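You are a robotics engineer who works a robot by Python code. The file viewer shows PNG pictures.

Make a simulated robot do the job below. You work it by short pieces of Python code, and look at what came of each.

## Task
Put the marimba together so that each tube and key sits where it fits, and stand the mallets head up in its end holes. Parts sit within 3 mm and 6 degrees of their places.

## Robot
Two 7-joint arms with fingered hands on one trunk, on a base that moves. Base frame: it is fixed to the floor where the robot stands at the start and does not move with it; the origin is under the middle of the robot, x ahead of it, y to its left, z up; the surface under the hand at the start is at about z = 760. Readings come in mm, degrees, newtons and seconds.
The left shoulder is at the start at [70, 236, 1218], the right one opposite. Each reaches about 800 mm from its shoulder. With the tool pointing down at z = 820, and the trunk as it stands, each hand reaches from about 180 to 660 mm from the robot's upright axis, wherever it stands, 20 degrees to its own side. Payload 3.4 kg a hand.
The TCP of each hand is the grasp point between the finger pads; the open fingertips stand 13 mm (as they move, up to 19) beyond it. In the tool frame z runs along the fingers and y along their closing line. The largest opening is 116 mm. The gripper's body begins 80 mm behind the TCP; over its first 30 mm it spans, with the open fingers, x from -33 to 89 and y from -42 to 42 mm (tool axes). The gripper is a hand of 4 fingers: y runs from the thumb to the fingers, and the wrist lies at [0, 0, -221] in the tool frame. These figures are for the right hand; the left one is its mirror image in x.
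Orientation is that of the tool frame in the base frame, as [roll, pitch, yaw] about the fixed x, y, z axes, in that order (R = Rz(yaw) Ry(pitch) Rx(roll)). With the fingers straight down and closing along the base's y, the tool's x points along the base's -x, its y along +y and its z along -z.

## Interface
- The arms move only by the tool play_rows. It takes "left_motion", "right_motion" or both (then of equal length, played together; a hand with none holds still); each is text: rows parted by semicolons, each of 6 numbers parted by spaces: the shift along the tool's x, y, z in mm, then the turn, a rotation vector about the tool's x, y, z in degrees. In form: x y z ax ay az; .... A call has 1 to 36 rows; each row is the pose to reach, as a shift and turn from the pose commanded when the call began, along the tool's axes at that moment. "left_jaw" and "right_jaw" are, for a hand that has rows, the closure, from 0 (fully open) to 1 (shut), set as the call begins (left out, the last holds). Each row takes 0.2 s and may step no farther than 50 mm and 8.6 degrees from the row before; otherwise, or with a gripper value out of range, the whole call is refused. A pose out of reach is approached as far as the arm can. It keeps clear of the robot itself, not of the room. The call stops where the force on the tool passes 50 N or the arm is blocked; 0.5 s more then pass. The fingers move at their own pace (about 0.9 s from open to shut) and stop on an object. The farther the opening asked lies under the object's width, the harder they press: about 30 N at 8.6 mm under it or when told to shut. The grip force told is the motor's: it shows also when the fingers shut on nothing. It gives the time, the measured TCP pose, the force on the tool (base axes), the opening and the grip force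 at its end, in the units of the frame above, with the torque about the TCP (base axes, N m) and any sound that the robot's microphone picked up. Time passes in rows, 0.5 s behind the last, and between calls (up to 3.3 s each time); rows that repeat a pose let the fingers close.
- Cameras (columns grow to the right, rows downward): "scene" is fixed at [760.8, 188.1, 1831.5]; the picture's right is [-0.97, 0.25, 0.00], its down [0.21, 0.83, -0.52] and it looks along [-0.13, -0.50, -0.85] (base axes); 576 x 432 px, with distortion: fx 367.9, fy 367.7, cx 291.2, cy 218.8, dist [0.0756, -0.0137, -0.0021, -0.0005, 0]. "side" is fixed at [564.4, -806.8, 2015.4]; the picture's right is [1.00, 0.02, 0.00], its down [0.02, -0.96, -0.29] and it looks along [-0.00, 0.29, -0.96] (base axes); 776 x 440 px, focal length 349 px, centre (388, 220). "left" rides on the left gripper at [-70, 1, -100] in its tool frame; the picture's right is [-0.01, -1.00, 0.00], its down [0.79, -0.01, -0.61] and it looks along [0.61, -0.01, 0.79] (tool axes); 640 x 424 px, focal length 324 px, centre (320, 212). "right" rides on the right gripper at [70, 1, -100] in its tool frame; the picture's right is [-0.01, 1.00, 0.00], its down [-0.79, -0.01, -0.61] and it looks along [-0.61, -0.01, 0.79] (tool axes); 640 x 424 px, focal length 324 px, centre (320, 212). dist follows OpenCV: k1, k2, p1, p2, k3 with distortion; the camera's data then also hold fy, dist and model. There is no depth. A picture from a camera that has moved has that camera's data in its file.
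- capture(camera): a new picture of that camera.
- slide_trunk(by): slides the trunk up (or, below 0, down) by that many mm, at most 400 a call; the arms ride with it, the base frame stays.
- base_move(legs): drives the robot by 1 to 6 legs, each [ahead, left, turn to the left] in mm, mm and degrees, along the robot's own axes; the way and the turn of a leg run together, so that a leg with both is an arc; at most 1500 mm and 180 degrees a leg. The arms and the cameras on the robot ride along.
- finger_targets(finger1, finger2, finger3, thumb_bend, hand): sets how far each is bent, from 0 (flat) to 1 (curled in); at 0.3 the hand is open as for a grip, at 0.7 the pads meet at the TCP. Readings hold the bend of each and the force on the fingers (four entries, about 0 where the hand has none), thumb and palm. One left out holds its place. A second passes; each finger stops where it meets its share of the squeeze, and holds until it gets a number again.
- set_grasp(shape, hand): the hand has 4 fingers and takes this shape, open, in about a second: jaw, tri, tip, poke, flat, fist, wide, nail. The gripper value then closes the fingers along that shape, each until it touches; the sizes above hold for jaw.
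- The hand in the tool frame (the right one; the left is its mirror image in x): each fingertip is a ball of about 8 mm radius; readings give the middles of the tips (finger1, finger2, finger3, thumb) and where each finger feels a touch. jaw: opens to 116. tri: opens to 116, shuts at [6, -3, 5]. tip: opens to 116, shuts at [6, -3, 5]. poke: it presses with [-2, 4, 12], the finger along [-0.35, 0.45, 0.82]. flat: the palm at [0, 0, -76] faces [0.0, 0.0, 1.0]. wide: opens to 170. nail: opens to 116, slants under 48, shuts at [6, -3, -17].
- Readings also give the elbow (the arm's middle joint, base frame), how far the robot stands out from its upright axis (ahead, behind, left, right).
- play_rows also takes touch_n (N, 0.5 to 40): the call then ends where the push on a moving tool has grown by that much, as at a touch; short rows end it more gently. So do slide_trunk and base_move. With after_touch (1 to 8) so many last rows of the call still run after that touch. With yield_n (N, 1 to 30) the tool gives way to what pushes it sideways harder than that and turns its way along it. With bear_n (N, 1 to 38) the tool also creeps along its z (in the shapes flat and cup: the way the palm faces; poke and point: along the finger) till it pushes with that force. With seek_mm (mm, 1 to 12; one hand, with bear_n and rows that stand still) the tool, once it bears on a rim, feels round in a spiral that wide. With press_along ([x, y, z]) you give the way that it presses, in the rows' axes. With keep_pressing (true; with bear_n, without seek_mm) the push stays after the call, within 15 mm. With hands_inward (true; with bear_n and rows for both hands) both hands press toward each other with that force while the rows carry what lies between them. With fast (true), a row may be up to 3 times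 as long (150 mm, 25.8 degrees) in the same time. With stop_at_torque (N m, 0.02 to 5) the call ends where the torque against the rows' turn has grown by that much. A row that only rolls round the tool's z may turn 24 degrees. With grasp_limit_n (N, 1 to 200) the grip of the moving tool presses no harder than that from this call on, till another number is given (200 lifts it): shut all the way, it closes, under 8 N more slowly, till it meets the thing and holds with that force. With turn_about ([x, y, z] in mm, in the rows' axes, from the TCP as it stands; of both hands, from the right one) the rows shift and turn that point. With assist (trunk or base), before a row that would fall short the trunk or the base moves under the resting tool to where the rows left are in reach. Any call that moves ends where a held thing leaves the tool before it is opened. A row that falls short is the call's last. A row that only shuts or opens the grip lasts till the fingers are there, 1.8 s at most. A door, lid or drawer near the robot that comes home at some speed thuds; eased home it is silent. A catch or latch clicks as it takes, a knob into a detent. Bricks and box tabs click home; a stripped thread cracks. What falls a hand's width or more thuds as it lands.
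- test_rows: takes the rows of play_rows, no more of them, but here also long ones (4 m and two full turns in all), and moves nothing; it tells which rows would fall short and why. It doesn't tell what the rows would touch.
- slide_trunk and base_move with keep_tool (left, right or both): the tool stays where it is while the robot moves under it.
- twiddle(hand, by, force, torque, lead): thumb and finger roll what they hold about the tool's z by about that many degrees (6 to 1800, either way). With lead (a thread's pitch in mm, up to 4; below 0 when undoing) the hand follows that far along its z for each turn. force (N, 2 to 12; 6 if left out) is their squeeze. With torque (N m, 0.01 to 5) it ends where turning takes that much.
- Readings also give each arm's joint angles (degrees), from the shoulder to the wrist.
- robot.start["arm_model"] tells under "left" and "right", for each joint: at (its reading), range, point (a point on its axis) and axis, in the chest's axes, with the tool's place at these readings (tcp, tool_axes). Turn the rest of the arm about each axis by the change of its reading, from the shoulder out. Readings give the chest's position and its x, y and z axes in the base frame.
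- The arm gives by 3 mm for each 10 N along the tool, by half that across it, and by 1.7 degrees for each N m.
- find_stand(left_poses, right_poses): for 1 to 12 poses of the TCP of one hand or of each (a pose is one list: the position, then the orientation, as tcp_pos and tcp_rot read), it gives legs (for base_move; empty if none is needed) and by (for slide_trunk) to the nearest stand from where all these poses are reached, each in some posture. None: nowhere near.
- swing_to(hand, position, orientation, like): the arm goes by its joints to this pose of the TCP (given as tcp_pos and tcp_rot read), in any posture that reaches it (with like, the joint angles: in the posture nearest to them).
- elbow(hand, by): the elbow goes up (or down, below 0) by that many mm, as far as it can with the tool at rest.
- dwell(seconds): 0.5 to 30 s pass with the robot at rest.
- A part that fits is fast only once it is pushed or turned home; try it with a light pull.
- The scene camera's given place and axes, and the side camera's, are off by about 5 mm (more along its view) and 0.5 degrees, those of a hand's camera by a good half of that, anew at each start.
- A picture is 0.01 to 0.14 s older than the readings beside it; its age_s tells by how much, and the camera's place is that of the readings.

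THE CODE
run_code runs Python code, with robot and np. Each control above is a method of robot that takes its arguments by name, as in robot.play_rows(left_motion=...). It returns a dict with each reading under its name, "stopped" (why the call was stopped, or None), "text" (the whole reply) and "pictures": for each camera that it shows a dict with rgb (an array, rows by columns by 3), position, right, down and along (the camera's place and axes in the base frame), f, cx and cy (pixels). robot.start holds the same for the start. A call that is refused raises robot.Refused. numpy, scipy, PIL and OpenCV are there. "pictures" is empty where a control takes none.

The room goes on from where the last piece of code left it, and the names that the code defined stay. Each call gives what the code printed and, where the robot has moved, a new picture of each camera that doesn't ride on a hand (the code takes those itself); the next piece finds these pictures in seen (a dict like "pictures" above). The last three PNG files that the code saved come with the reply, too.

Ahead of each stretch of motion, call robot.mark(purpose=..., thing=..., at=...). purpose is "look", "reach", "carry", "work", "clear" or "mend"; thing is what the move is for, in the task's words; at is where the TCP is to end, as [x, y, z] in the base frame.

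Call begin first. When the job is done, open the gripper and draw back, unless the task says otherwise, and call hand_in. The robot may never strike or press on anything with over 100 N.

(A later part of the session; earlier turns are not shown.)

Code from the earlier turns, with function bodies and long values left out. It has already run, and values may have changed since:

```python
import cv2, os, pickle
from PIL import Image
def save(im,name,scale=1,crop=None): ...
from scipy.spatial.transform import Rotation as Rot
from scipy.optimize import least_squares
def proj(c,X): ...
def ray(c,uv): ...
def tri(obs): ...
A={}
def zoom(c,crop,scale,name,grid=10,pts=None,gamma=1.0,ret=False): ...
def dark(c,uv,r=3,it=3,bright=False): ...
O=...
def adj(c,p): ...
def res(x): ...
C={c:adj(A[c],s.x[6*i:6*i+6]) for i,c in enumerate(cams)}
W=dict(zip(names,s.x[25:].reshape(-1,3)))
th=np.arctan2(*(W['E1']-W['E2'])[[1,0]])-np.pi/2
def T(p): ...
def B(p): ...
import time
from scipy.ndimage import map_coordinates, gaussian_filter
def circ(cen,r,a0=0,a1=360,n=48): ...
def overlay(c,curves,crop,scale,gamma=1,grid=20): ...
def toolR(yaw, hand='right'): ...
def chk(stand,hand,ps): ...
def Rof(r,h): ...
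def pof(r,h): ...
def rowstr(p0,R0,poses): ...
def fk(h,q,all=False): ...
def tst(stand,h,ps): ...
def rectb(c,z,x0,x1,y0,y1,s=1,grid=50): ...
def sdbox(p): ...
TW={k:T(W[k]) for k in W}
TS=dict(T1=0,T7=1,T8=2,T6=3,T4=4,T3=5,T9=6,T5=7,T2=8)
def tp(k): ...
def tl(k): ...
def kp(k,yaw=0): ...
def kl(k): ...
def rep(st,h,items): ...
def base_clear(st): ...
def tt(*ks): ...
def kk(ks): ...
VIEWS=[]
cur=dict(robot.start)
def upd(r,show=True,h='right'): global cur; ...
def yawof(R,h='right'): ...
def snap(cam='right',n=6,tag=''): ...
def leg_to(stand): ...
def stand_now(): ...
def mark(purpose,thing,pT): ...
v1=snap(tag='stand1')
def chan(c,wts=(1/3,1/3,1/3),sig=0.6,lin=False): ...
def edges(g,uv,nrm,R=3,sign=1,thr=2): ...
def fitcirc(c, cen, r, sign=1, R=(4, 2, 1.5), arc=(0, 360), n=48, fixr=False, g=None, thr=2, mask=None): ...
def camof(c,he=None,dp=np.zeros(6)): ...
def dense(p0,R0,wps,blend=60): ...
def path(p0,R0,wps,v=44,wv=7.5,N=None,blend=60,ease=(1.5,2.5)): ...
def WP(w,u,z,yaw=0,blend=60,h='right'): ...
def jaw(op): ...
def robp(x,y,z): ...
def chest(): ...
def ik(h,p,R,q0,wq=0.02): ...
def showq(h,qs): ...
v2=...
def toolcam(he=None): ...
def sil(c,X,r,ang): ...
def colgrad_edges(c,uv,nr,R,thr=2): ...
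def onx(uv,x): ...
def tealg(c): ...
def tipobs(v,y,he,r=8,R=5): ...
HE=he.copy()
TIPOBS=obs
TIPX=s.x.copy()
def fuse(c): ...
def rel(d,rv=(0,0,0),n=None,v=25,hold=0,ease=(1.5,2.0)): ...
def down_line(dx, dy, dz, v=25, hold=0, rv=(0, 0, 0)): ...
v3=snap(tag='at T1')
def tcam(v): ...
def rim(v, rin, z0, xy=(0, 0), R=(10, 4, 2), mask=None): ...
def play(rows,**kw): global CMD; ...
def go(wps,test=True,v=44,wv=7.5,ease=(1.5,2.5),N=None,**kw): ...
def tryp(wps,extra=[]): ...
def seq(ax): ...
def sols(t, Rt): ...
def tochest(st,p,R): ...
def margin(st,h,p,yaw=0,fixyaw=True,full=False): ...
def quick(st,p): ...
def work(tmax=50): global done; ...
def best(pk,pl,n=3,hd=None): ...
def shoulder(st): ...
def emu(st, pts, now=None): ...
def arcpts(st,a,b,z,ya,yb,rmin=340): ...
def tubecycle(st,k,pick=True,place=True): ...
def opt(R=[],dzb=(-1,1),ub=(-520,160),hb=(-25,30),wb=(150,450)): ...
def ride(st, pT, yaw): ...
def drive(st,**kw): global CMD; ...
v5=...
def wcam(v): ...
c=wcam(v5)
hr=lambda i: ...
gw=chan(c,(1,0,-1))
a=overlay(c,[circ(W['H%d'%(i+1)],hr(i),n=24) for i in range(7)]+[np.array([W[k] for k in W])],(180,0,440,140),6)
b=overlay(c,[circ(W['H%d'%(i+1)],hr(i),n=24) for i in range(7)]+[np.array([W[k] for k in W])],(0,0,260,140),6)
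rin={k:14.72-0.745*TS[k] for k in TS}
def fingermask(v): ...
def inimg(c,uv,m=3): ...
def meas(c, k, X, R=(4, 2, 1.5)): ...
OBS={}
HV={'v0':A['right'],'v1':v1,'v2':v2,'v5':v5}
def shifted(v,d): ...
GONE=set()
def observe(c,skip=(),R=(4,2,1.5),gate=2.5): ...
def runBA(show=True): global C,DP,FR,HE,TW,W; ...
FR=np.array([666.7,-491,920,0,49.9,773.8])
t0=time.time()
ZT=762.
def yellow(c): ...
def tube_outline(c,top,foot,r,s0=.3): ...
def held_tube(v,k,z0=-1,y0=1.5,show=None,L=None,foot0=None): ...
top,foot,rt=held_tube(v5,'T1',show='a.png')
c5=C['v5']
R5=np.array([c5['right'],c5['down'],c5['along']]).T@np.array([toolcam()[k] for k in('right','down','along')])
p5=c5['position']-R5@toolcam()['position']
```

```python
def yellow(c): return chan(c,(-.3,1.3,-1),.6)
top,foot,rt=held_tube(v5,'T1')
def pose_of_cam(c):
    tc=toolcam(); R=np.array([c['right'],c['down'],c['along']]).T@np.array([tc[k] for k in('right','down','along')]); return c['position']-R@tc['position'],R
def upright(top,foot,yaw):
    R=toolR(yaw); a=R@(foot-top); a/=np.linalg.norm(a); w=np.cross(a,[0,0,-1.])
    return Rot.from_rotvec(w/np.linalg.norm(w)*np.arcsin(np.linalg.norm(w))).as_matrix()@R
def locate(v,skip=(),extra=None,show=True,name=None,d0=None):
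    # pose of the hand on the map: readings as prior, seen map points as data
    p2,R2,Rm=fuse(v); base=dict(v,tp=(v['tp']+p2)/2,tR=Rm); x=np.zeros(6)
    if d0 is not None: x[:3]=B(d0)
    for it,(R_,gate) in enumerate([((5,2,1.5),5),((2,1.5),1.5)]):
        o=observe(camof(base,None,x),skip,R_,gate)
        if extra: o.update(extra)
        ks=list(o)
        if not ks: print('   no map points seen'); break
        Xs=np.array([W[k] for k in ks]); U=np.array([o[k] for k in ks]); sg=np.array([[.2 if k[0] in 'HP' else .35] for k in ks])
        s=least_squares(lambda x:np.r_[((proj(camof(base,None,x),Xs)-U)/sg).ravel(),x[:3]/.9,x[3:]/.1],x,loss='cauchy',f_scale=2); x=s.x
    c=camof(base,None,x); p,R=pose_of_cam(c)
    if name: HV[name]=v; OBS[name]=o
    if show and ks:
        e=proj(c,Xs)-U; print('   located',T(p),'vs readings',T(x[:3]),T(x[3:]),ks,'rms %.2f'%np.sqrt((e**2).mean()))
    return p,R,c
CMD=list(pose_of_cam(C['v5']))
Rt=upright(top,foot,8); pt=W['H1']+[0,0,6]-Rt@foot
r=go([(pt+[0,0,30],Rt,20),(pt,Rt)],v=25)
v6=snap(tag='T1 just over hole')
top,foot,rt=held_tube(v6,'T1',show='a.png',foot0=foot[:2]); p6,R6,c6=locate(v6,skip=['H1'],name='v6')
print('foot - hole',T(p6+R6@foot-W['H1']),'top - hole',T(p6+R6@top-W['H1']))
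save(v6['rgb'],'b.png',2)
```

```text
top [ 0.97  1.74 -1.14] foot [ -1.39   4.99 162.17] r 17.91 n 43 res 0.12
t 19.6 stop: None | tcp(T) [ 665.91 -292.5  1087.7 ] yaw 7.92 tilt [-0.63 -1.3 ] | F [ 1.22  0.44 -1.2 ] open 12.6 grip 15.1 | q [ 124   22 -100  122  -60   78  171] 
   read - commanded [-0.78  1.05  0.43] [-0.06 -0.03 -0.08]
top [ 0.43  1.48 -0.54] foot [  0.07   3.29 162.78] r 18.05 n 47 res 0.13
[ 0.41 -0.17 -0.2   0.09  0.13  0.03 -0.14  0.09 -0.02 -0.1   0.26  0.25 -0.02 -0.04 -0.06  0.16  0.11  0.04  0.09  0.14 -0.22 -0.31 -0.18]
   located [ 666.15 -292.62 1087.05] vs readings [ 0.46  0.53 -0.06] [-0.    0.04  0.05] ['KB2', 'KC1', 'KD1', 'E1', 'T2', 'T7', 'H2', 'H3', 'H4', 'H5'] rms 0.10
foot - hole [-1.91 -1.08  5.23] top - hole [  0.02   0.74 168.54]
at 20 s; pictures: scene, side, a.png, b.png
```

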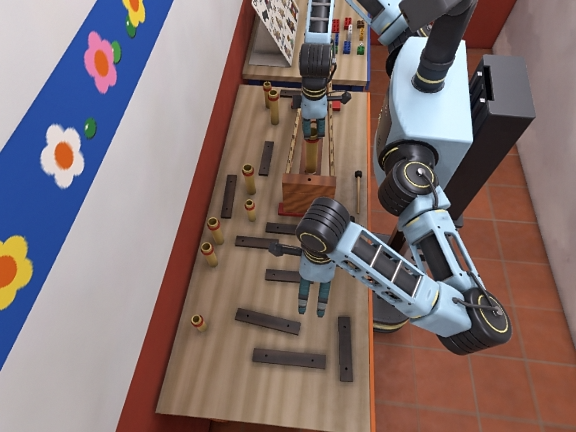

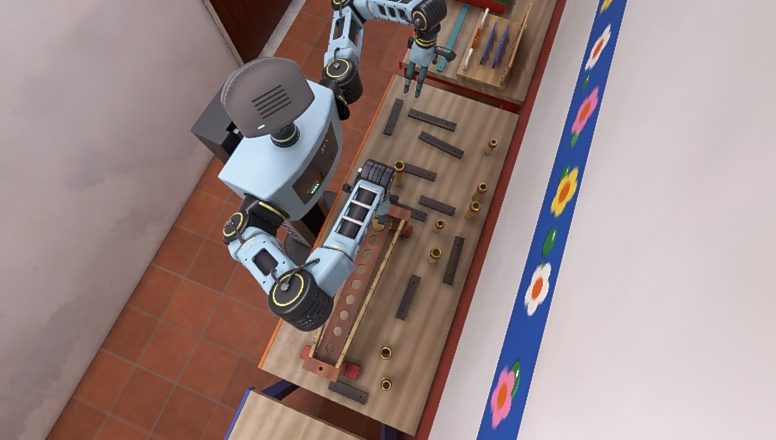

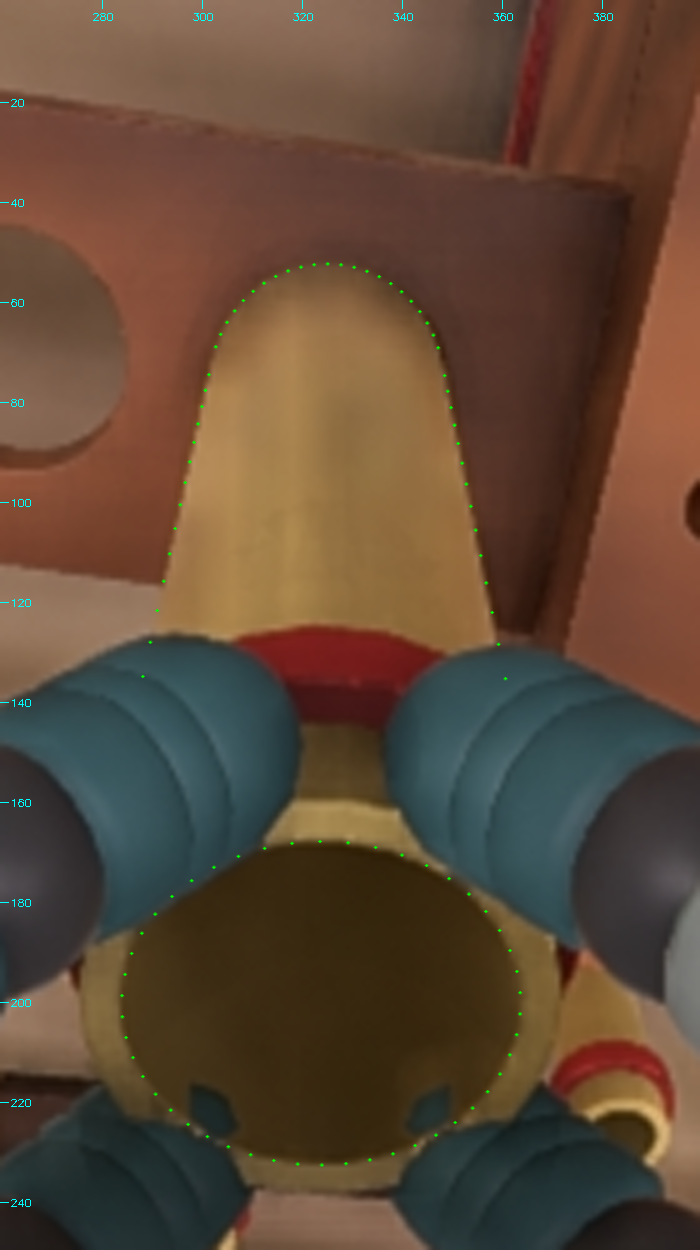

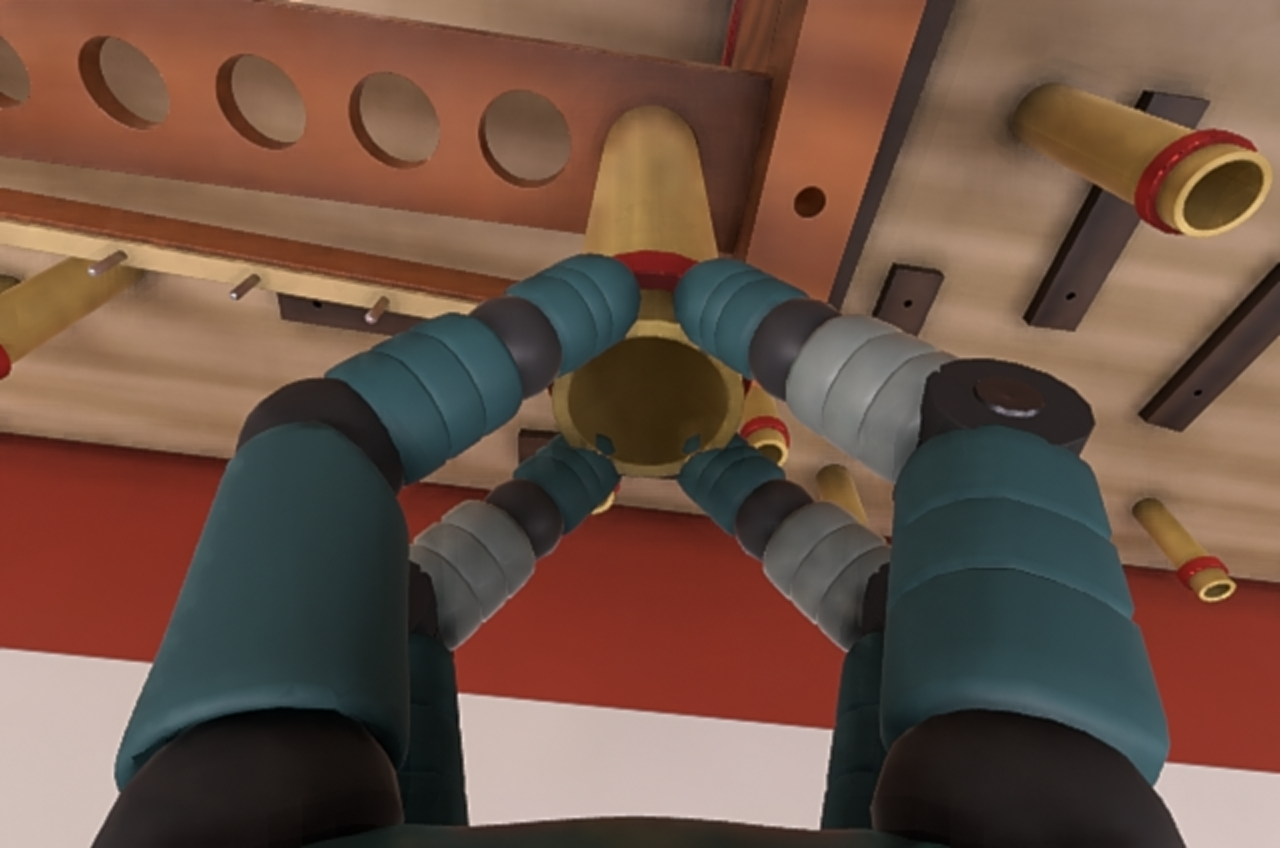

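```python
print(cur['right_fingertips'],cur['right_finger forces'])
CMD=[p6,R6]
Rt=upright(top,foot,8); pt=W['H1']+[0,0,2.5]-Rt@foot
r=go([(pt,Rt)],v=25,N=2,ease=(0,0))
v7=snap(tag='T1 just over hole')
top,foot,rt=held_tube(v7,'T1',show='a.png',foot0=foot[:2]); p7,R7,c7=locate(v7,skip=['H1'])
print('foot - hole',T(p7+R7@foot-W['H1']),'top - hole',T(p7+R7@top-W['H1']))
print(cur['right_fingertips'],cur['right_finger forces'])
```

```text
[[19.3, 13.6, 3.1], [-18.4, 14.8, 2.9], [-18.5, -12.1, 4.4], [19.8, -8.0, 2.0]] [17.8, 15.7, 22.4, 0.0, 16.4, 0.0]
t 20.3 stop: None | tcp(T) [ 664.36 -292.63 1084.1 ] yaw 8.02 tilt [ 0.07 -0.5 ] | F [ 0.44 -0.05 -0.4 ] open 12.6 grip 15.4 | q [ 124   22 -100  123  -61   77  171] 
   read - commanded [-1.77  0.72 -0.23] [ 0.15 -0.11  0.02]
top [ 0.52  1.45 -0.62] foot [  0.5    3.28 162.69] r 17.99 n 48 res 0.13
[ 0.08 -0.17  0.29 -0.03 -0.17 -0.02 -0.33  0.3   0.38 -0.06  0.33 -0.09 -0.2   0.21  0.15  0.63  0.26 -0.16  0.13 -0.11 -0.02  0.34 -0.04]
   located [ 665.78 -293.53 1083.98] vs readings [ 1.16 -0.08  0.35] [-0.01  0.03 -0.02] ['KB2', 'KC1', 'KD1', 'E1', 'T2', 'T5', 'T7', 'H2', 'H3', 'H4', 'H5'] rms 0.15
foot - hole [-0.7   0.32  2.24] top - hole [ -0.44  -0.22 165.56]
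[[19.3, 13.6, 3.1], [-18.4, 14.8, 2.9], [-18.5, -12.1, 4.4], [19.8, -8.0, 2.0]] [17.6, 15.7, 22.5, 0.0, 16.7, 0.0]
at 20 s; pictures: scene, side, a.png
```

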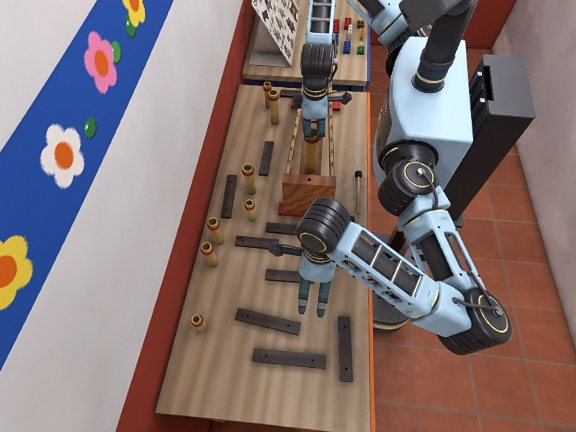

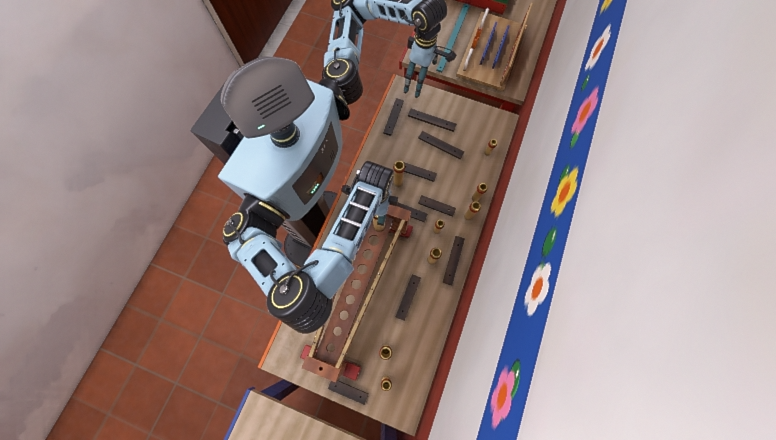

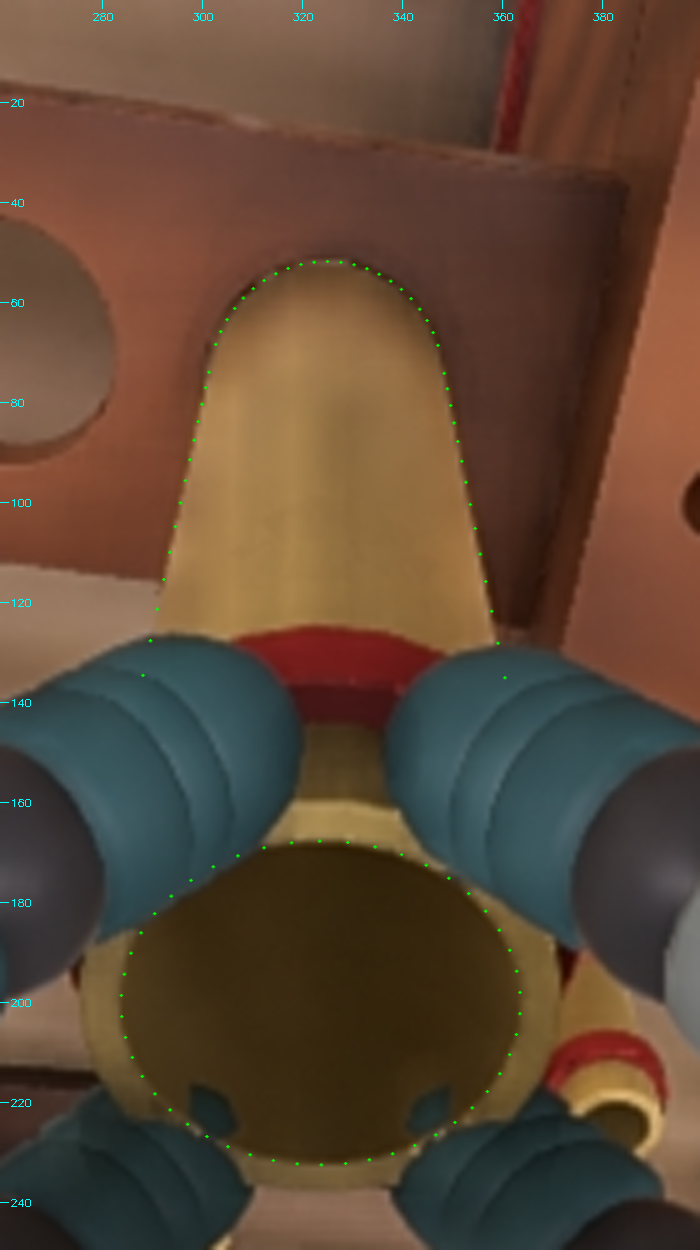

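```python
CMD=[p7,R7]
d=B([0.15,-0.3,0])
rows=rowstr(p7,R7,[(p7+d+[0,0,-z],R7) for z in (1,4,8,12,16)])
r=play(rows,touch_n=3)
v8=snap(tag='T1 entering'); zoom(v8,(200,0,440,250),4,'a.png',grid=20)
p8,R8,c8=locate(v8,skip=['H1']); print(rim(v8,rin['T1'],-.6,(0.5,1.5),R=(5,2))[0], cur['right_moment'])
```

```text
t 21.8 stop: None | tcp(T) [ 666.02 -294.59 1070.2 ] yaw 8.02 tilt [ 0.07 -0.5 ] | F [ 0.51 -0.24 -0.4 ] open 12.6 grip 15.1 | q [ 123   22 -102  124  -63   75  172] 
   read - commanded [ 0.09 -0.77  2.22] [-0.05 -0.08  0.01]
   located [ 667.49 -294.29 1069.41] vs readings [ 1.44  0.21 -0.43] [ 0.02  0.07 -0.04] ['KB2', 'KC1', 'KD1', 'E1', 'T2', 'T7', 'H2', 'H3', 'H4', 'H5'] rms 0.13
[ 0.25  1.47 -0.33] [-0.02, 0.02, -0.01]
at 22 s; pictures: scene, side, a.png
```

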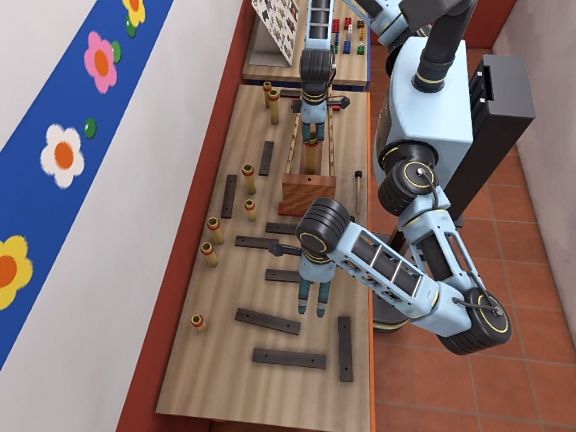

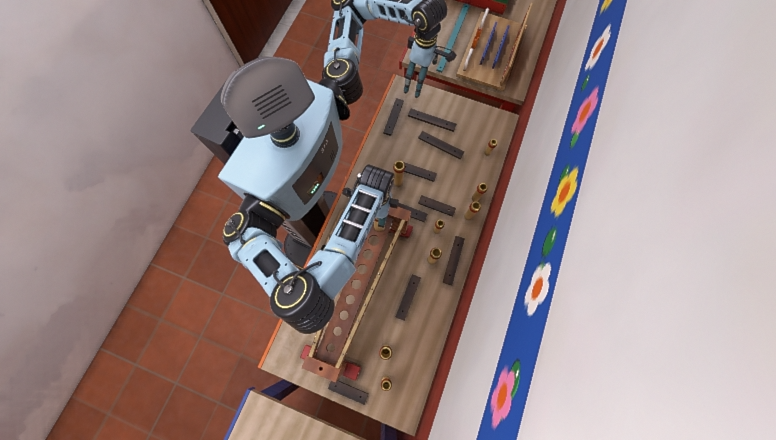

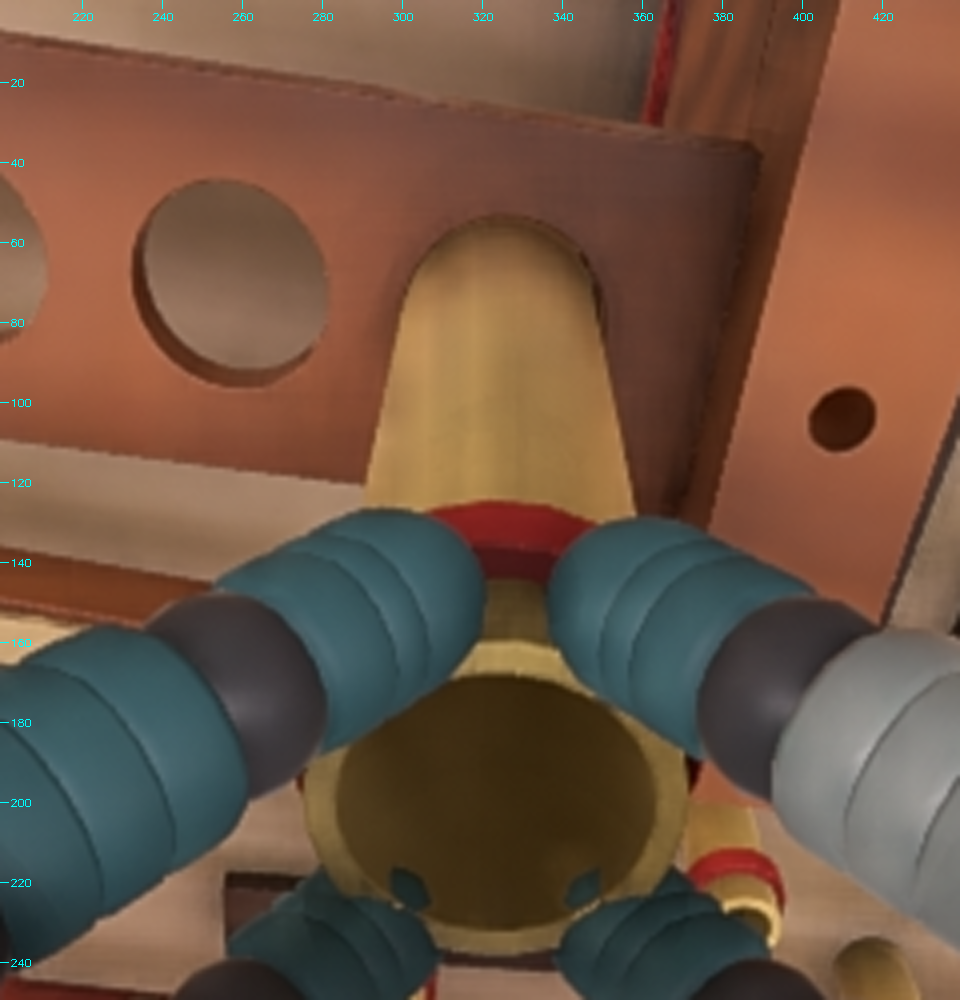

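```python
top=np.array([.4,1.47,-.5]); Rt=upright(top,foot,11); pseat=W['H1']+[0,0,20]-Rt@top
CMD=[(p8+CMD[0])/2,R8]
r=go([(pseat+[0,0,100],Rt,15),(pseat+[0,0,5],Rt)],v=20)
r=play(rowstr(CMD[0],CMD[1],[(CMD[0]+[0,0,-z],CMD[1]) for z in (2.5,5,7,9)]),touch_n=3)
v9=snap(tag='T1 seated'); save(v9['rgb'],'a.png',2)
p9,R9,c9=locate(v9,skip=['H1']); top=rim(v9,rin['T1'],-.6,(0.5,1.5),R=(5,2))[0]; print(top,'top-hole',T(p9+R9@top-W['H1']))
```

```text
t 24.1 stop: None | tcp(T) [ 665.8  -291.59  947.2 ] yaw 10.72 tilt [ 0.33 -0.65] | F [-2.21  1.12 -0.3 ] open 12.5 grip 15.1 | q [ 126    7 -126  124  -71   48  173] 
   read - commanded [-0.38  1.72  3.66] [-0.03 -0.18 -0.29]
t 25.2 stop: stopped in row 3 (right hand): the force on the tool changed by as much as was asked; the commanded pose now lies on the row's line, as far along as the tool got | tcp(T) [ 665.7  -294.28  942.5 ] yaw 10.82 tilt [ 0.43 -0.63] | F [-1.37  0.25  1.6 ] open 12.6 grip 14.5 | q [ 128    5 -128  125  -70   46  173] 
   (wanted [ 666.19 -293.3   934.54] )
    ["stopped in row 3 (right hand): the force on the tool changed by as much as was asked; the commanded pose now lies on the row's line, as far along as the tool got"]
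   located [ 666.73 -293.12  942.13] vs readings [ 0.43  1.   -0.32] [-0.02 -0.03 -0.07] ['KC1', 'KH1', 'T6', 'H3'] rms 0.21
[-0.27  1.43  0.32] top-hole [ 1.22  0.27 22.76]
at 25 s; pictures: scene, side, a.png
```

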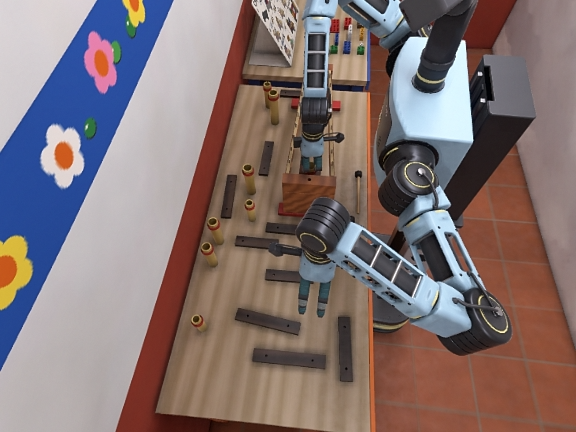

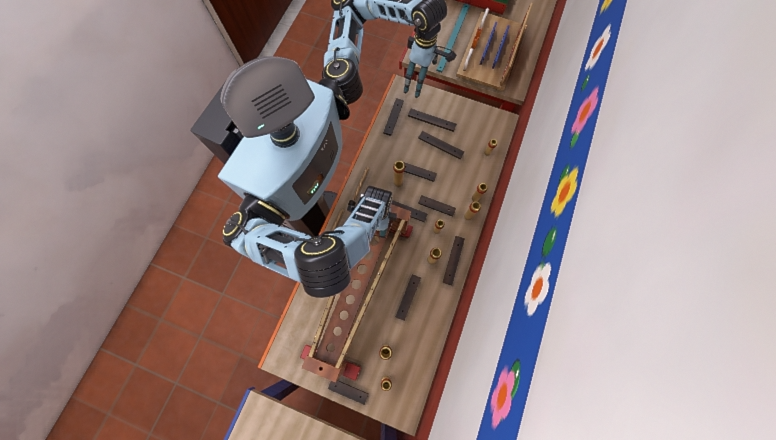

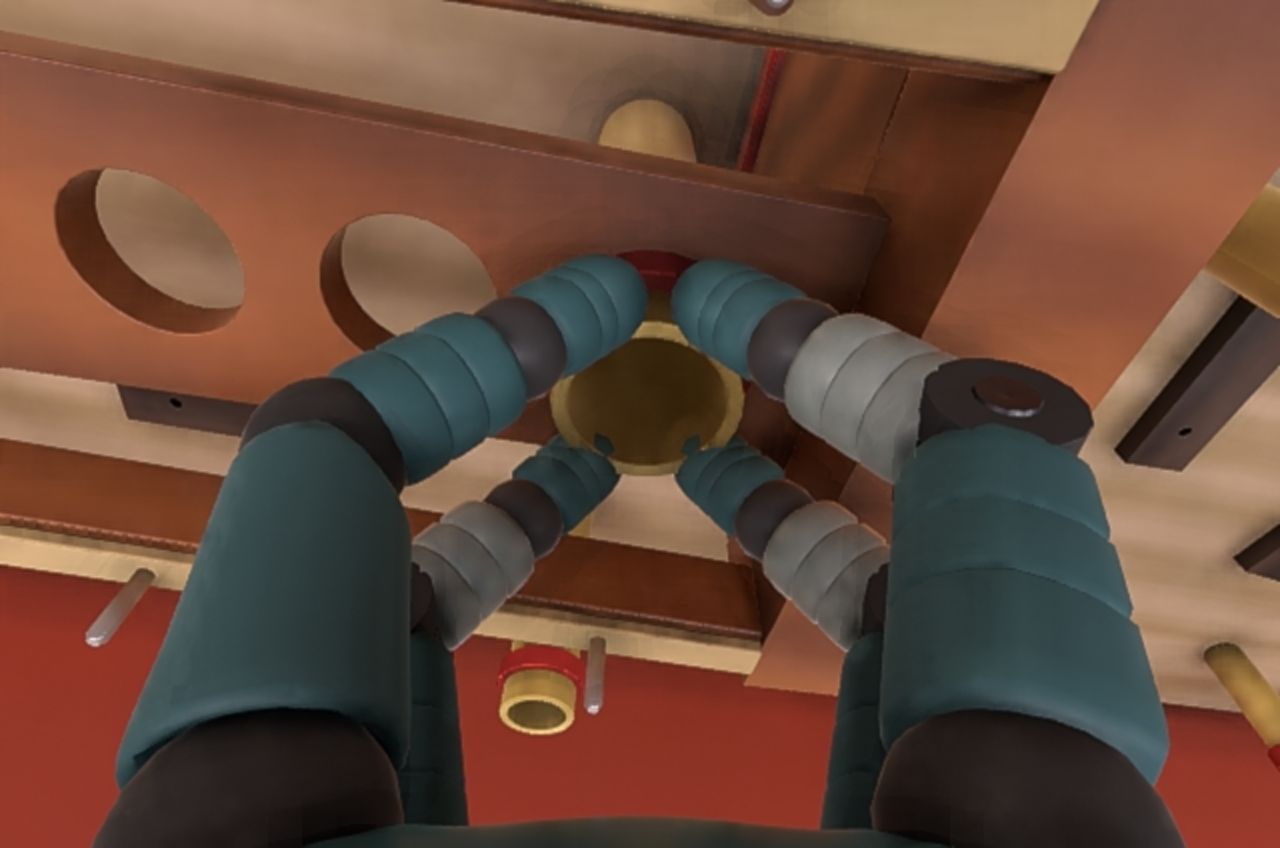

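```python
tc=tcam(v3); cen=np.array([2.33,.61,.66])
def oncyl(v,r):
    d=ray(tc,(322,v)); t=(cen[0]+r-tc['position'][0])/d[0]; return (tc['position']+t*d)[2]-cen[2]
g=chan(v3,(1,-1,0)); print('collar edges',[ (vv,round(oncyl(vv,rr_),1)) for vv,rr_ in[(139.3,17.72),(128.8,21.4),(119.6,21.4)]], np.round(g[116:143,322]))
CMD=[p9,R9]; p=T(p9); q=TW['T8']
mark('clear','largest tube',[p[0],p[1],995])
r=play('0 0 0 0 0 0',right_jaw=jaw(28))
print(cur['right_finger forces'],cur['right_fingertips'])
v10=snap(tag='T1 let go'); top=rim(v10,rin['T1'],1,(0.,1.5),R=(8,3))[0]; print('top-hole',T(p9+R9@top-W['H1']))
mark('reach','third tube',q)
r=go([WP(p[0],p[1],1010,11,45),WP(760,-520,1030,0,100),WP(q[0],q[1],q[2]+100,-12,50),WP(q[0],q[1],q[2]+45,-12)])
v11=snap(tag='hover T8'); save(v11['rgb'],'a.png',2)
pp,RR,cc=locate(v11,name='v11'); print(rim(v11,rin['T8'],45)[0], RR.T@(W['T8']-pp))
```

```text
collar edges [(139.3, np.float64(10.7)), (128.8, np.float64(11.5)), (119.6, np.float64(20.0))] [ 36.  38.  45.  61.  79.  94. 101. 104. 104. 104. 104. 104. 101.  97.  91.  86.  82.  79.  78.  75.  70.  61.  49.  39.  35.  34.  34.]
t 26.5 stop: None | tcp(T) [ 665.92 -294.3   942.1 ] yaw 10.72 tilt [ 0.44 -0.73] | F [ 0.38  0.13 -0.1 ] open 28.9 grip 0.1 | q [ 127    5 -128  124  -70   46  173] 
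   read - commanded [-0.81 -1.18 -0.03] [-0.09  0.01 -0.1 ]
[0.0, 0.0, 0.0, 0.0, 0.2, 0.0] [[19.3, 23.0, 4.2], [-18.8, 21.8, 5.2], [-18.5, -22.3, 4.6], [19.2, -22.0, 4.1]]
top-hole [ 0.15 -0.85 23.86]
t 30.5 stop: None | tcp(T) [ 823.53 -647.86  953.7 ] yaw -11.88 tilt [-0.14 -0.18] | F [-0.82 -0.08 -0.7 ] open 28.7 grip 0.0 | q [ 111   63 -124   95  -82   74  125] 
   read - commanded [-0.3  -0.25  1.33] [-0.17  0.14  0.12]
   located [ 825.07 -647.71  954.44] vs readings [0.84 0.74 0.49] [-0.17 -0.03 -0.05] ['KH1', 'KI1', 'T8'] rms 0.15
[ 1.88 -0.   45.65] [ 1.21  0.11 47.07]
at 30 s; pictures: scene, side, a.png
```

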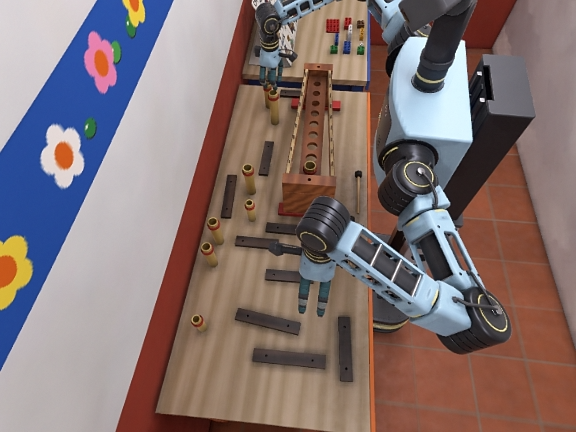

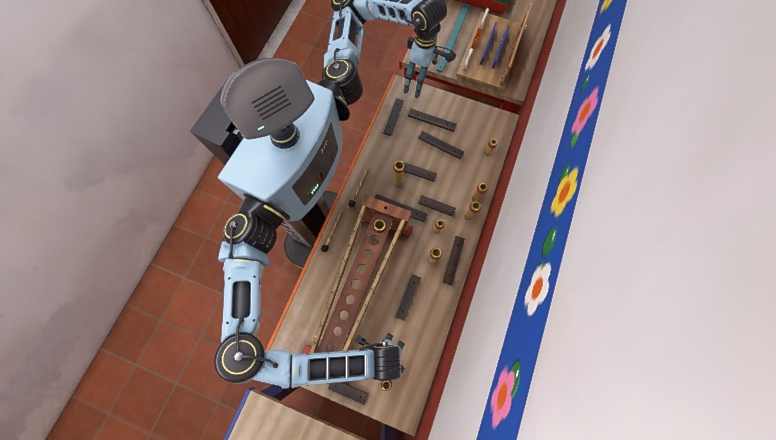

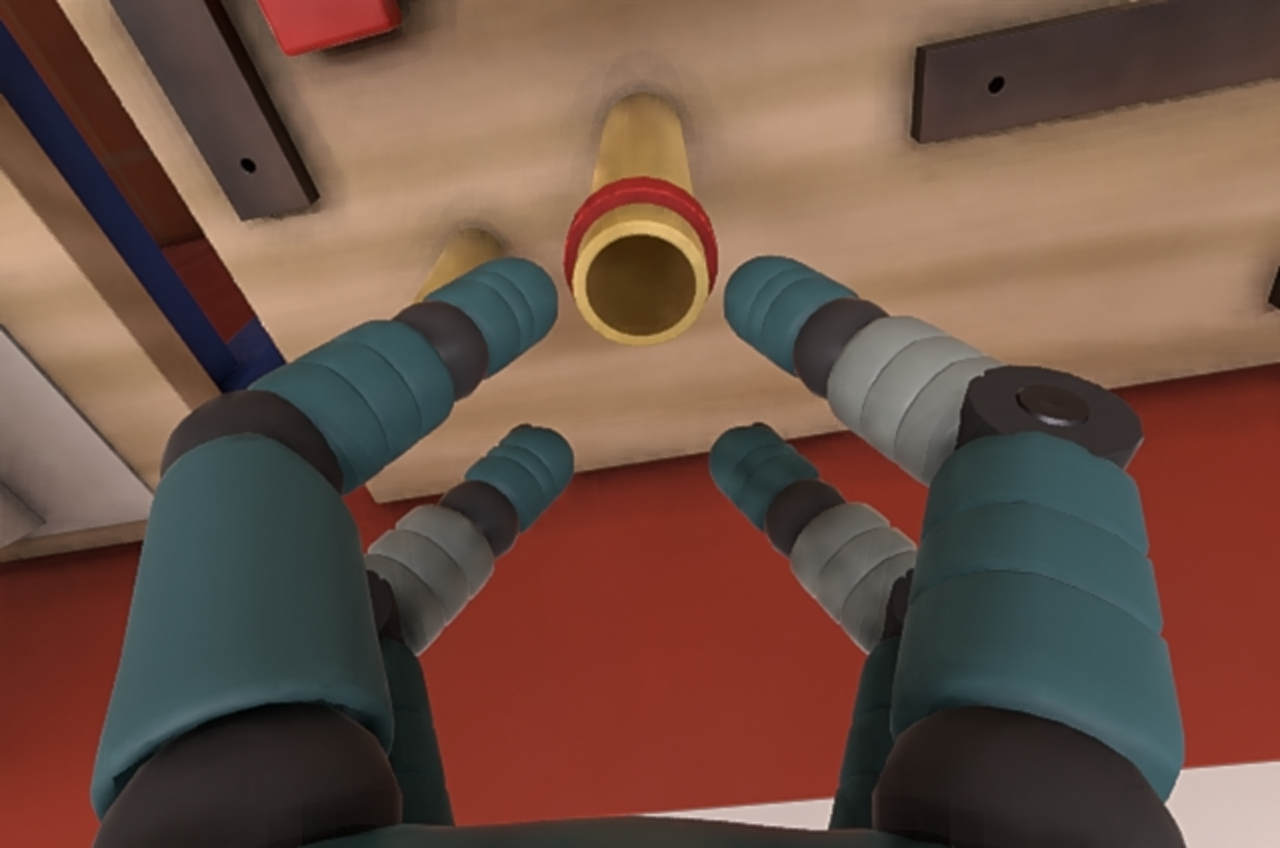

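```python
def fixedcams():
    o={}
    for cn in ['scene','side']:
        c=dict(C[cn]); c['rgb']=snap(cn,3)['rgb']; VIEWS.pop(); o[cn]=c
    return o
F=fixedcams()
X0=W['H1']+[0,0,21]
ob=[(F[cn],meas(F[cn],'T1',X0,R=(2,1.5,1.2))) for cn in F]; print([o[1] for o in ob])
if all(o[1] is not None for o in ob):
    X,e=tri(ob); print(T(X-W['H1']),e)
a=zoom(F['scene'],(285,140,335,190),14,None,ret=True); b=zoom(F['side'],(355,200,405,250),14,None,ret=True)
Image.fromarray(np.hstack([a,b])).save('a.png'); save(v10['rgb'],'b.png',2)
```

```text
[None, None]
at 30 s; pictures: a.png, b.png
```

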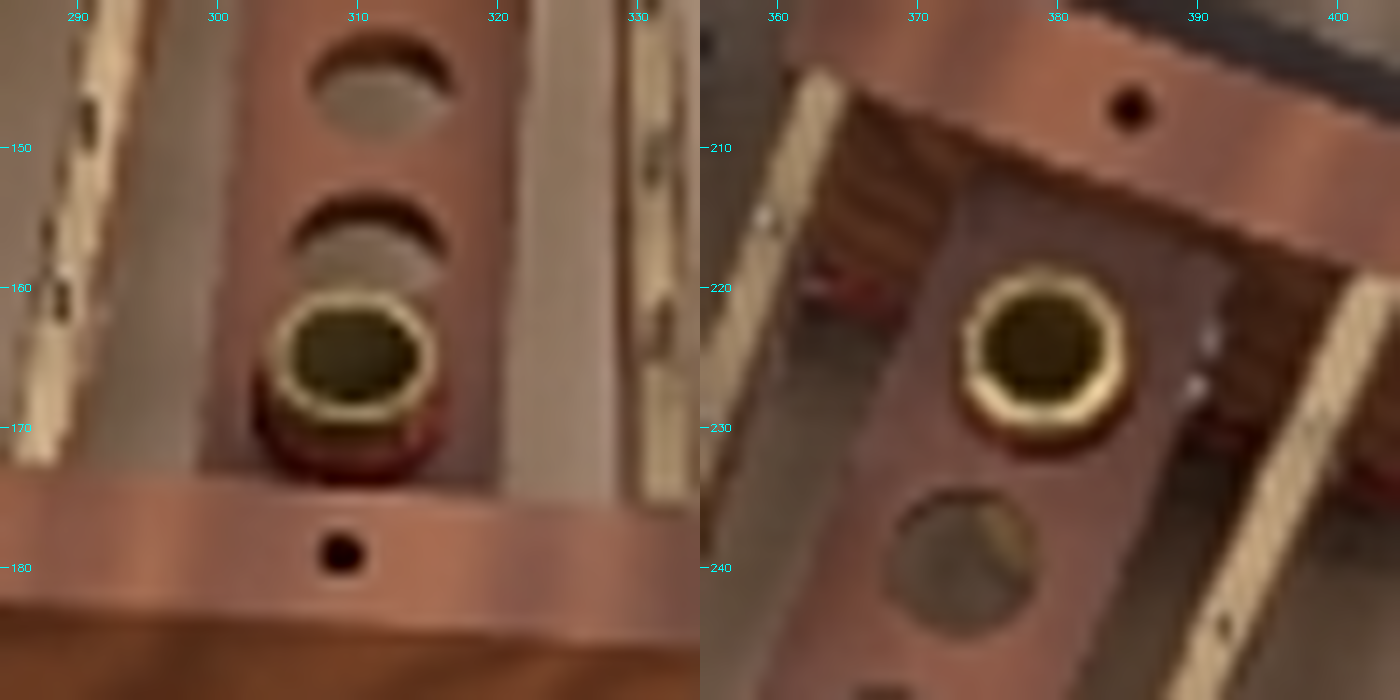

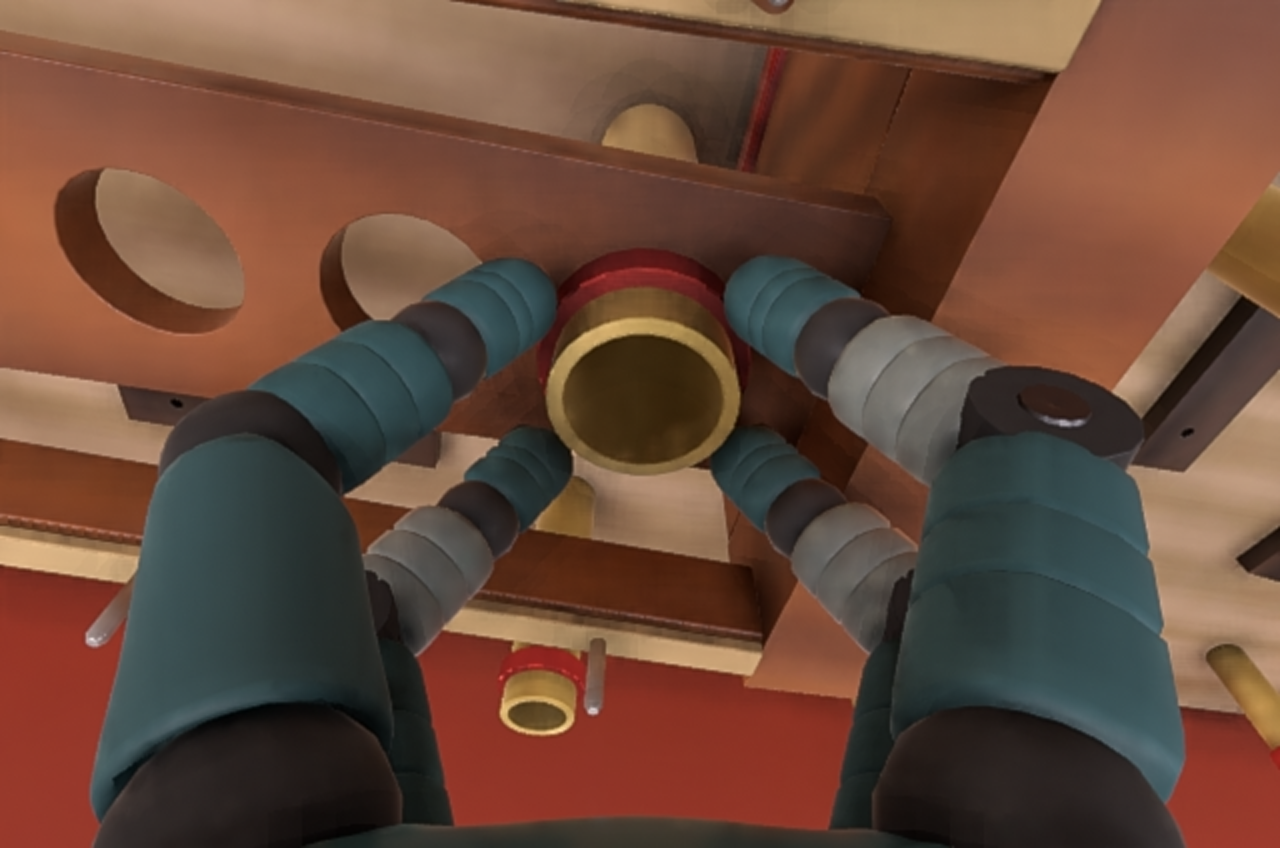

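```python
ob=[]
for cn in F:
    f=fitcirc(F[cn],X0,14,R=(2,1.5,1.2),thr=3); print(cn,f['r'],f['n'],f['rms']); ob.append((F[cn],f['uv']))
X,e=tri(ob); print('fixed cams: top - hole',T(X-W['H1']),e)
p10,R10,c10=locate(v10,skip=['H1'],name='v10')
for z in [919+20,919+22,919+24]:
    f=fitcirc(c10,[W['H1'][0],W['H1'][1],z],14.7,R=(8,3,2)); print(z,T(f['cen']-W['H1']),f['r'])
f=fitcirc(c10,W['H3'],17,g=chan(c10,(1.3,-.3,0)),R=(4,2)); print('H3',T(f['cen']-W['H3']),f['r'])
f=fitcirc(c10,W['H2'],17.6,g=chan(c10,(1.3,-.3,0)),R=(4,2),mask=lambda uv:uv[:,1]<140); print('H2',T(f['cen']-W['H2']),f['r'])
runBA()
```

```text
scene 13.571029363207472 48 0.05334429207269295
side 13.197503079391408 48 0.02790649563056462
fixed cams: top - hole [ 1.49 -1.03 22.32] [array([-0.13,  0.01]), array([-0.12, -0.03])]
   located [ 666.9  -293.16  941.74] vs readings [ 0.36  1.   -0.29] [-0.01 -0.02 -0.06] ['KC1', 'KH1', 'T6', 'H3'] rms 0.21
939 [ 2.87 -0.5  19.97] 15.279778847558196
941 [ 1.42 -0.73 21.97] 14.97411619863749
943 [-0.02 -0.97 23.97] 14.668454123958856
H3 [-0.01  0.01  0.  ] 17.22641433783493
H2 [-0.23  0.55  0.  ] 18.272118920049333
cost 42.997034642418456 HE [ 1.06  0.26  2.32  0.13 -0.26  0.08] frame [ 665.33 -492.17  918.91    0.05   49.99  771.66]
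[[ 1.87  4.07  5.12  0.36 -0.5  -0.08]
 [ 0.25 -2.38  2.6   0.    0.06  0.08]
 [-4.39  0.66  0.36  0.03  0.21 -0.18]]
v0 [-0.43 -0.13 -0.02] [-0.06 -0.07  0.05]
v1 [-0.28 -0.12  0.22] [ 0.02 -0.   -0.02]
v2 [-0.1  -0.79 -0.27] [-0.01  0.   -0.  ]
v5 [ 0.5   0.14 -0.07] [ 0.09  0.   -0.03]
v6 [ 0.15  0.24 -0.04] [0.01 0.05 0.05]
v11 [ 0.45 -0.03  0.31] [-0.05 -0.02 -0.02]
v10 [ 0.04  0.68 -0.4 ] [ 0.01  0.   -0.06]
scene rms 0.13 {'KI1': array([-0.09,  0.52])}
side rms 0.13 {'M1': array([0.42, 0.27])}
left rms 0.08 {}
v0 rms 0.11 {}
v1 rms 0.05 {}
v2 rms 0.01 {}
v5 rms 0.06 {}
v6 rms 0.07 {}
v11 rms 0.02 {}
v10 rms 0.04 {}
at 30 s; pictures: none, as the robot has not moved
```

```python
rin={k:14.95-0.75*TS[k] for k in TS}
GRIPZ=-10.8
def contact_open(k): return 2*(np.sqrt((rin[k]+7.05+8)**2-19**2)-8)
def tube_down(k,v,op,z0=45):
    global CMD
    cen=rim(v,rin[k],z0)[0]; print('   rim in tool',cen)
    r=play(down_line(cen[0],cen[1],cen[2]-GRIPZ),right_jaw=jaw(op))
    v=snap(tag='at '+k); cen=rim(v,rin[k],GRIPZ,R=(8,3,2))[0]; print('   rim in tool',cen); return v,cen
def tube_grip(k,cen,under=7,lim=10):
    if np.hypot(cen[0],cen[1])>1.3 or abs(cen[2]-GRIPZ)>2.2: play('%.2f %.2f %.2f 0 0 0'%(cen[0],cen[1],cen[2]-GRIPZ))
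    r=play('0 0 0 0 0 0',right_jaw=jaw(max(contact_open(k)-under,0)),grasp_limit_n=lim)
    print('   ',contact_open(k),cur['right_finger forces'],cur['right_fingertips'],cur.get('right_touch'))
    v=snap(tag='grip '+k); GONE.add(k); return v
CMD=[(pp+CMD[0])/2,CMD[1]]
v,cen=tube_down('T8',v11,42)
if np.hypot(cen[0],cen[1])<3.5 and abs(cen[2]-GRIPZ)<4:
    v=tube_grip('T8',cen); print(rim(v,rin['T8'],GRIPZ,R=(8,3,2))[0])
save(v['rgb'],'a.png',2)
```

```text
rim in tool [ 0.76 -0.02 48.02]
t 31.9 stop: None | tcp(T) [ 822.4  -649.75  894.3 ] yaw -11.88 tilt [-0.14 -0.18] | F [-0.07  0.5   0.8 ] open 42.1 grip 0.1 | q [ 103   61 -124   93  -84   67  126] 
   read - commanded [-1.31 -2.23 -0.28] [-0.17  0.14  0.12]
   rim in tool [  0.04   1.09 -12.46]
t 33.5 stop: None | tcp(T) [ 823.87 -648.8   893.6 ] yaw -11.88 tilt [-0.14 -0.18] | F [-0.38  0.18 -0.1 ] open 22.1 grip 8.5 | q [ 103   61 -124   93  -85   67  126] 
   read - commanded [ 0.16 -1.28 -0.98] [-0.17  0.14  0.12]
    26.485291572496003 [7.6, 6.7, 7.7, 0.1, 6.1, 0.1] [[19.0, 16.9, 3.6], [-18.9, 16.7, 3.8], [-18.7, -16.6, 4.4], [19.1, -16.6, 3.4]] [[15.1, 13.5, 4.6], [-13.4, 13.6, 3.8], [-15.6, -12.8, 4.2], [14.3, -12.4, 3.0]]
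[ -0.06  -0.03 -13.7 ]
at 34 s; pictures: scene, side, a.png
```

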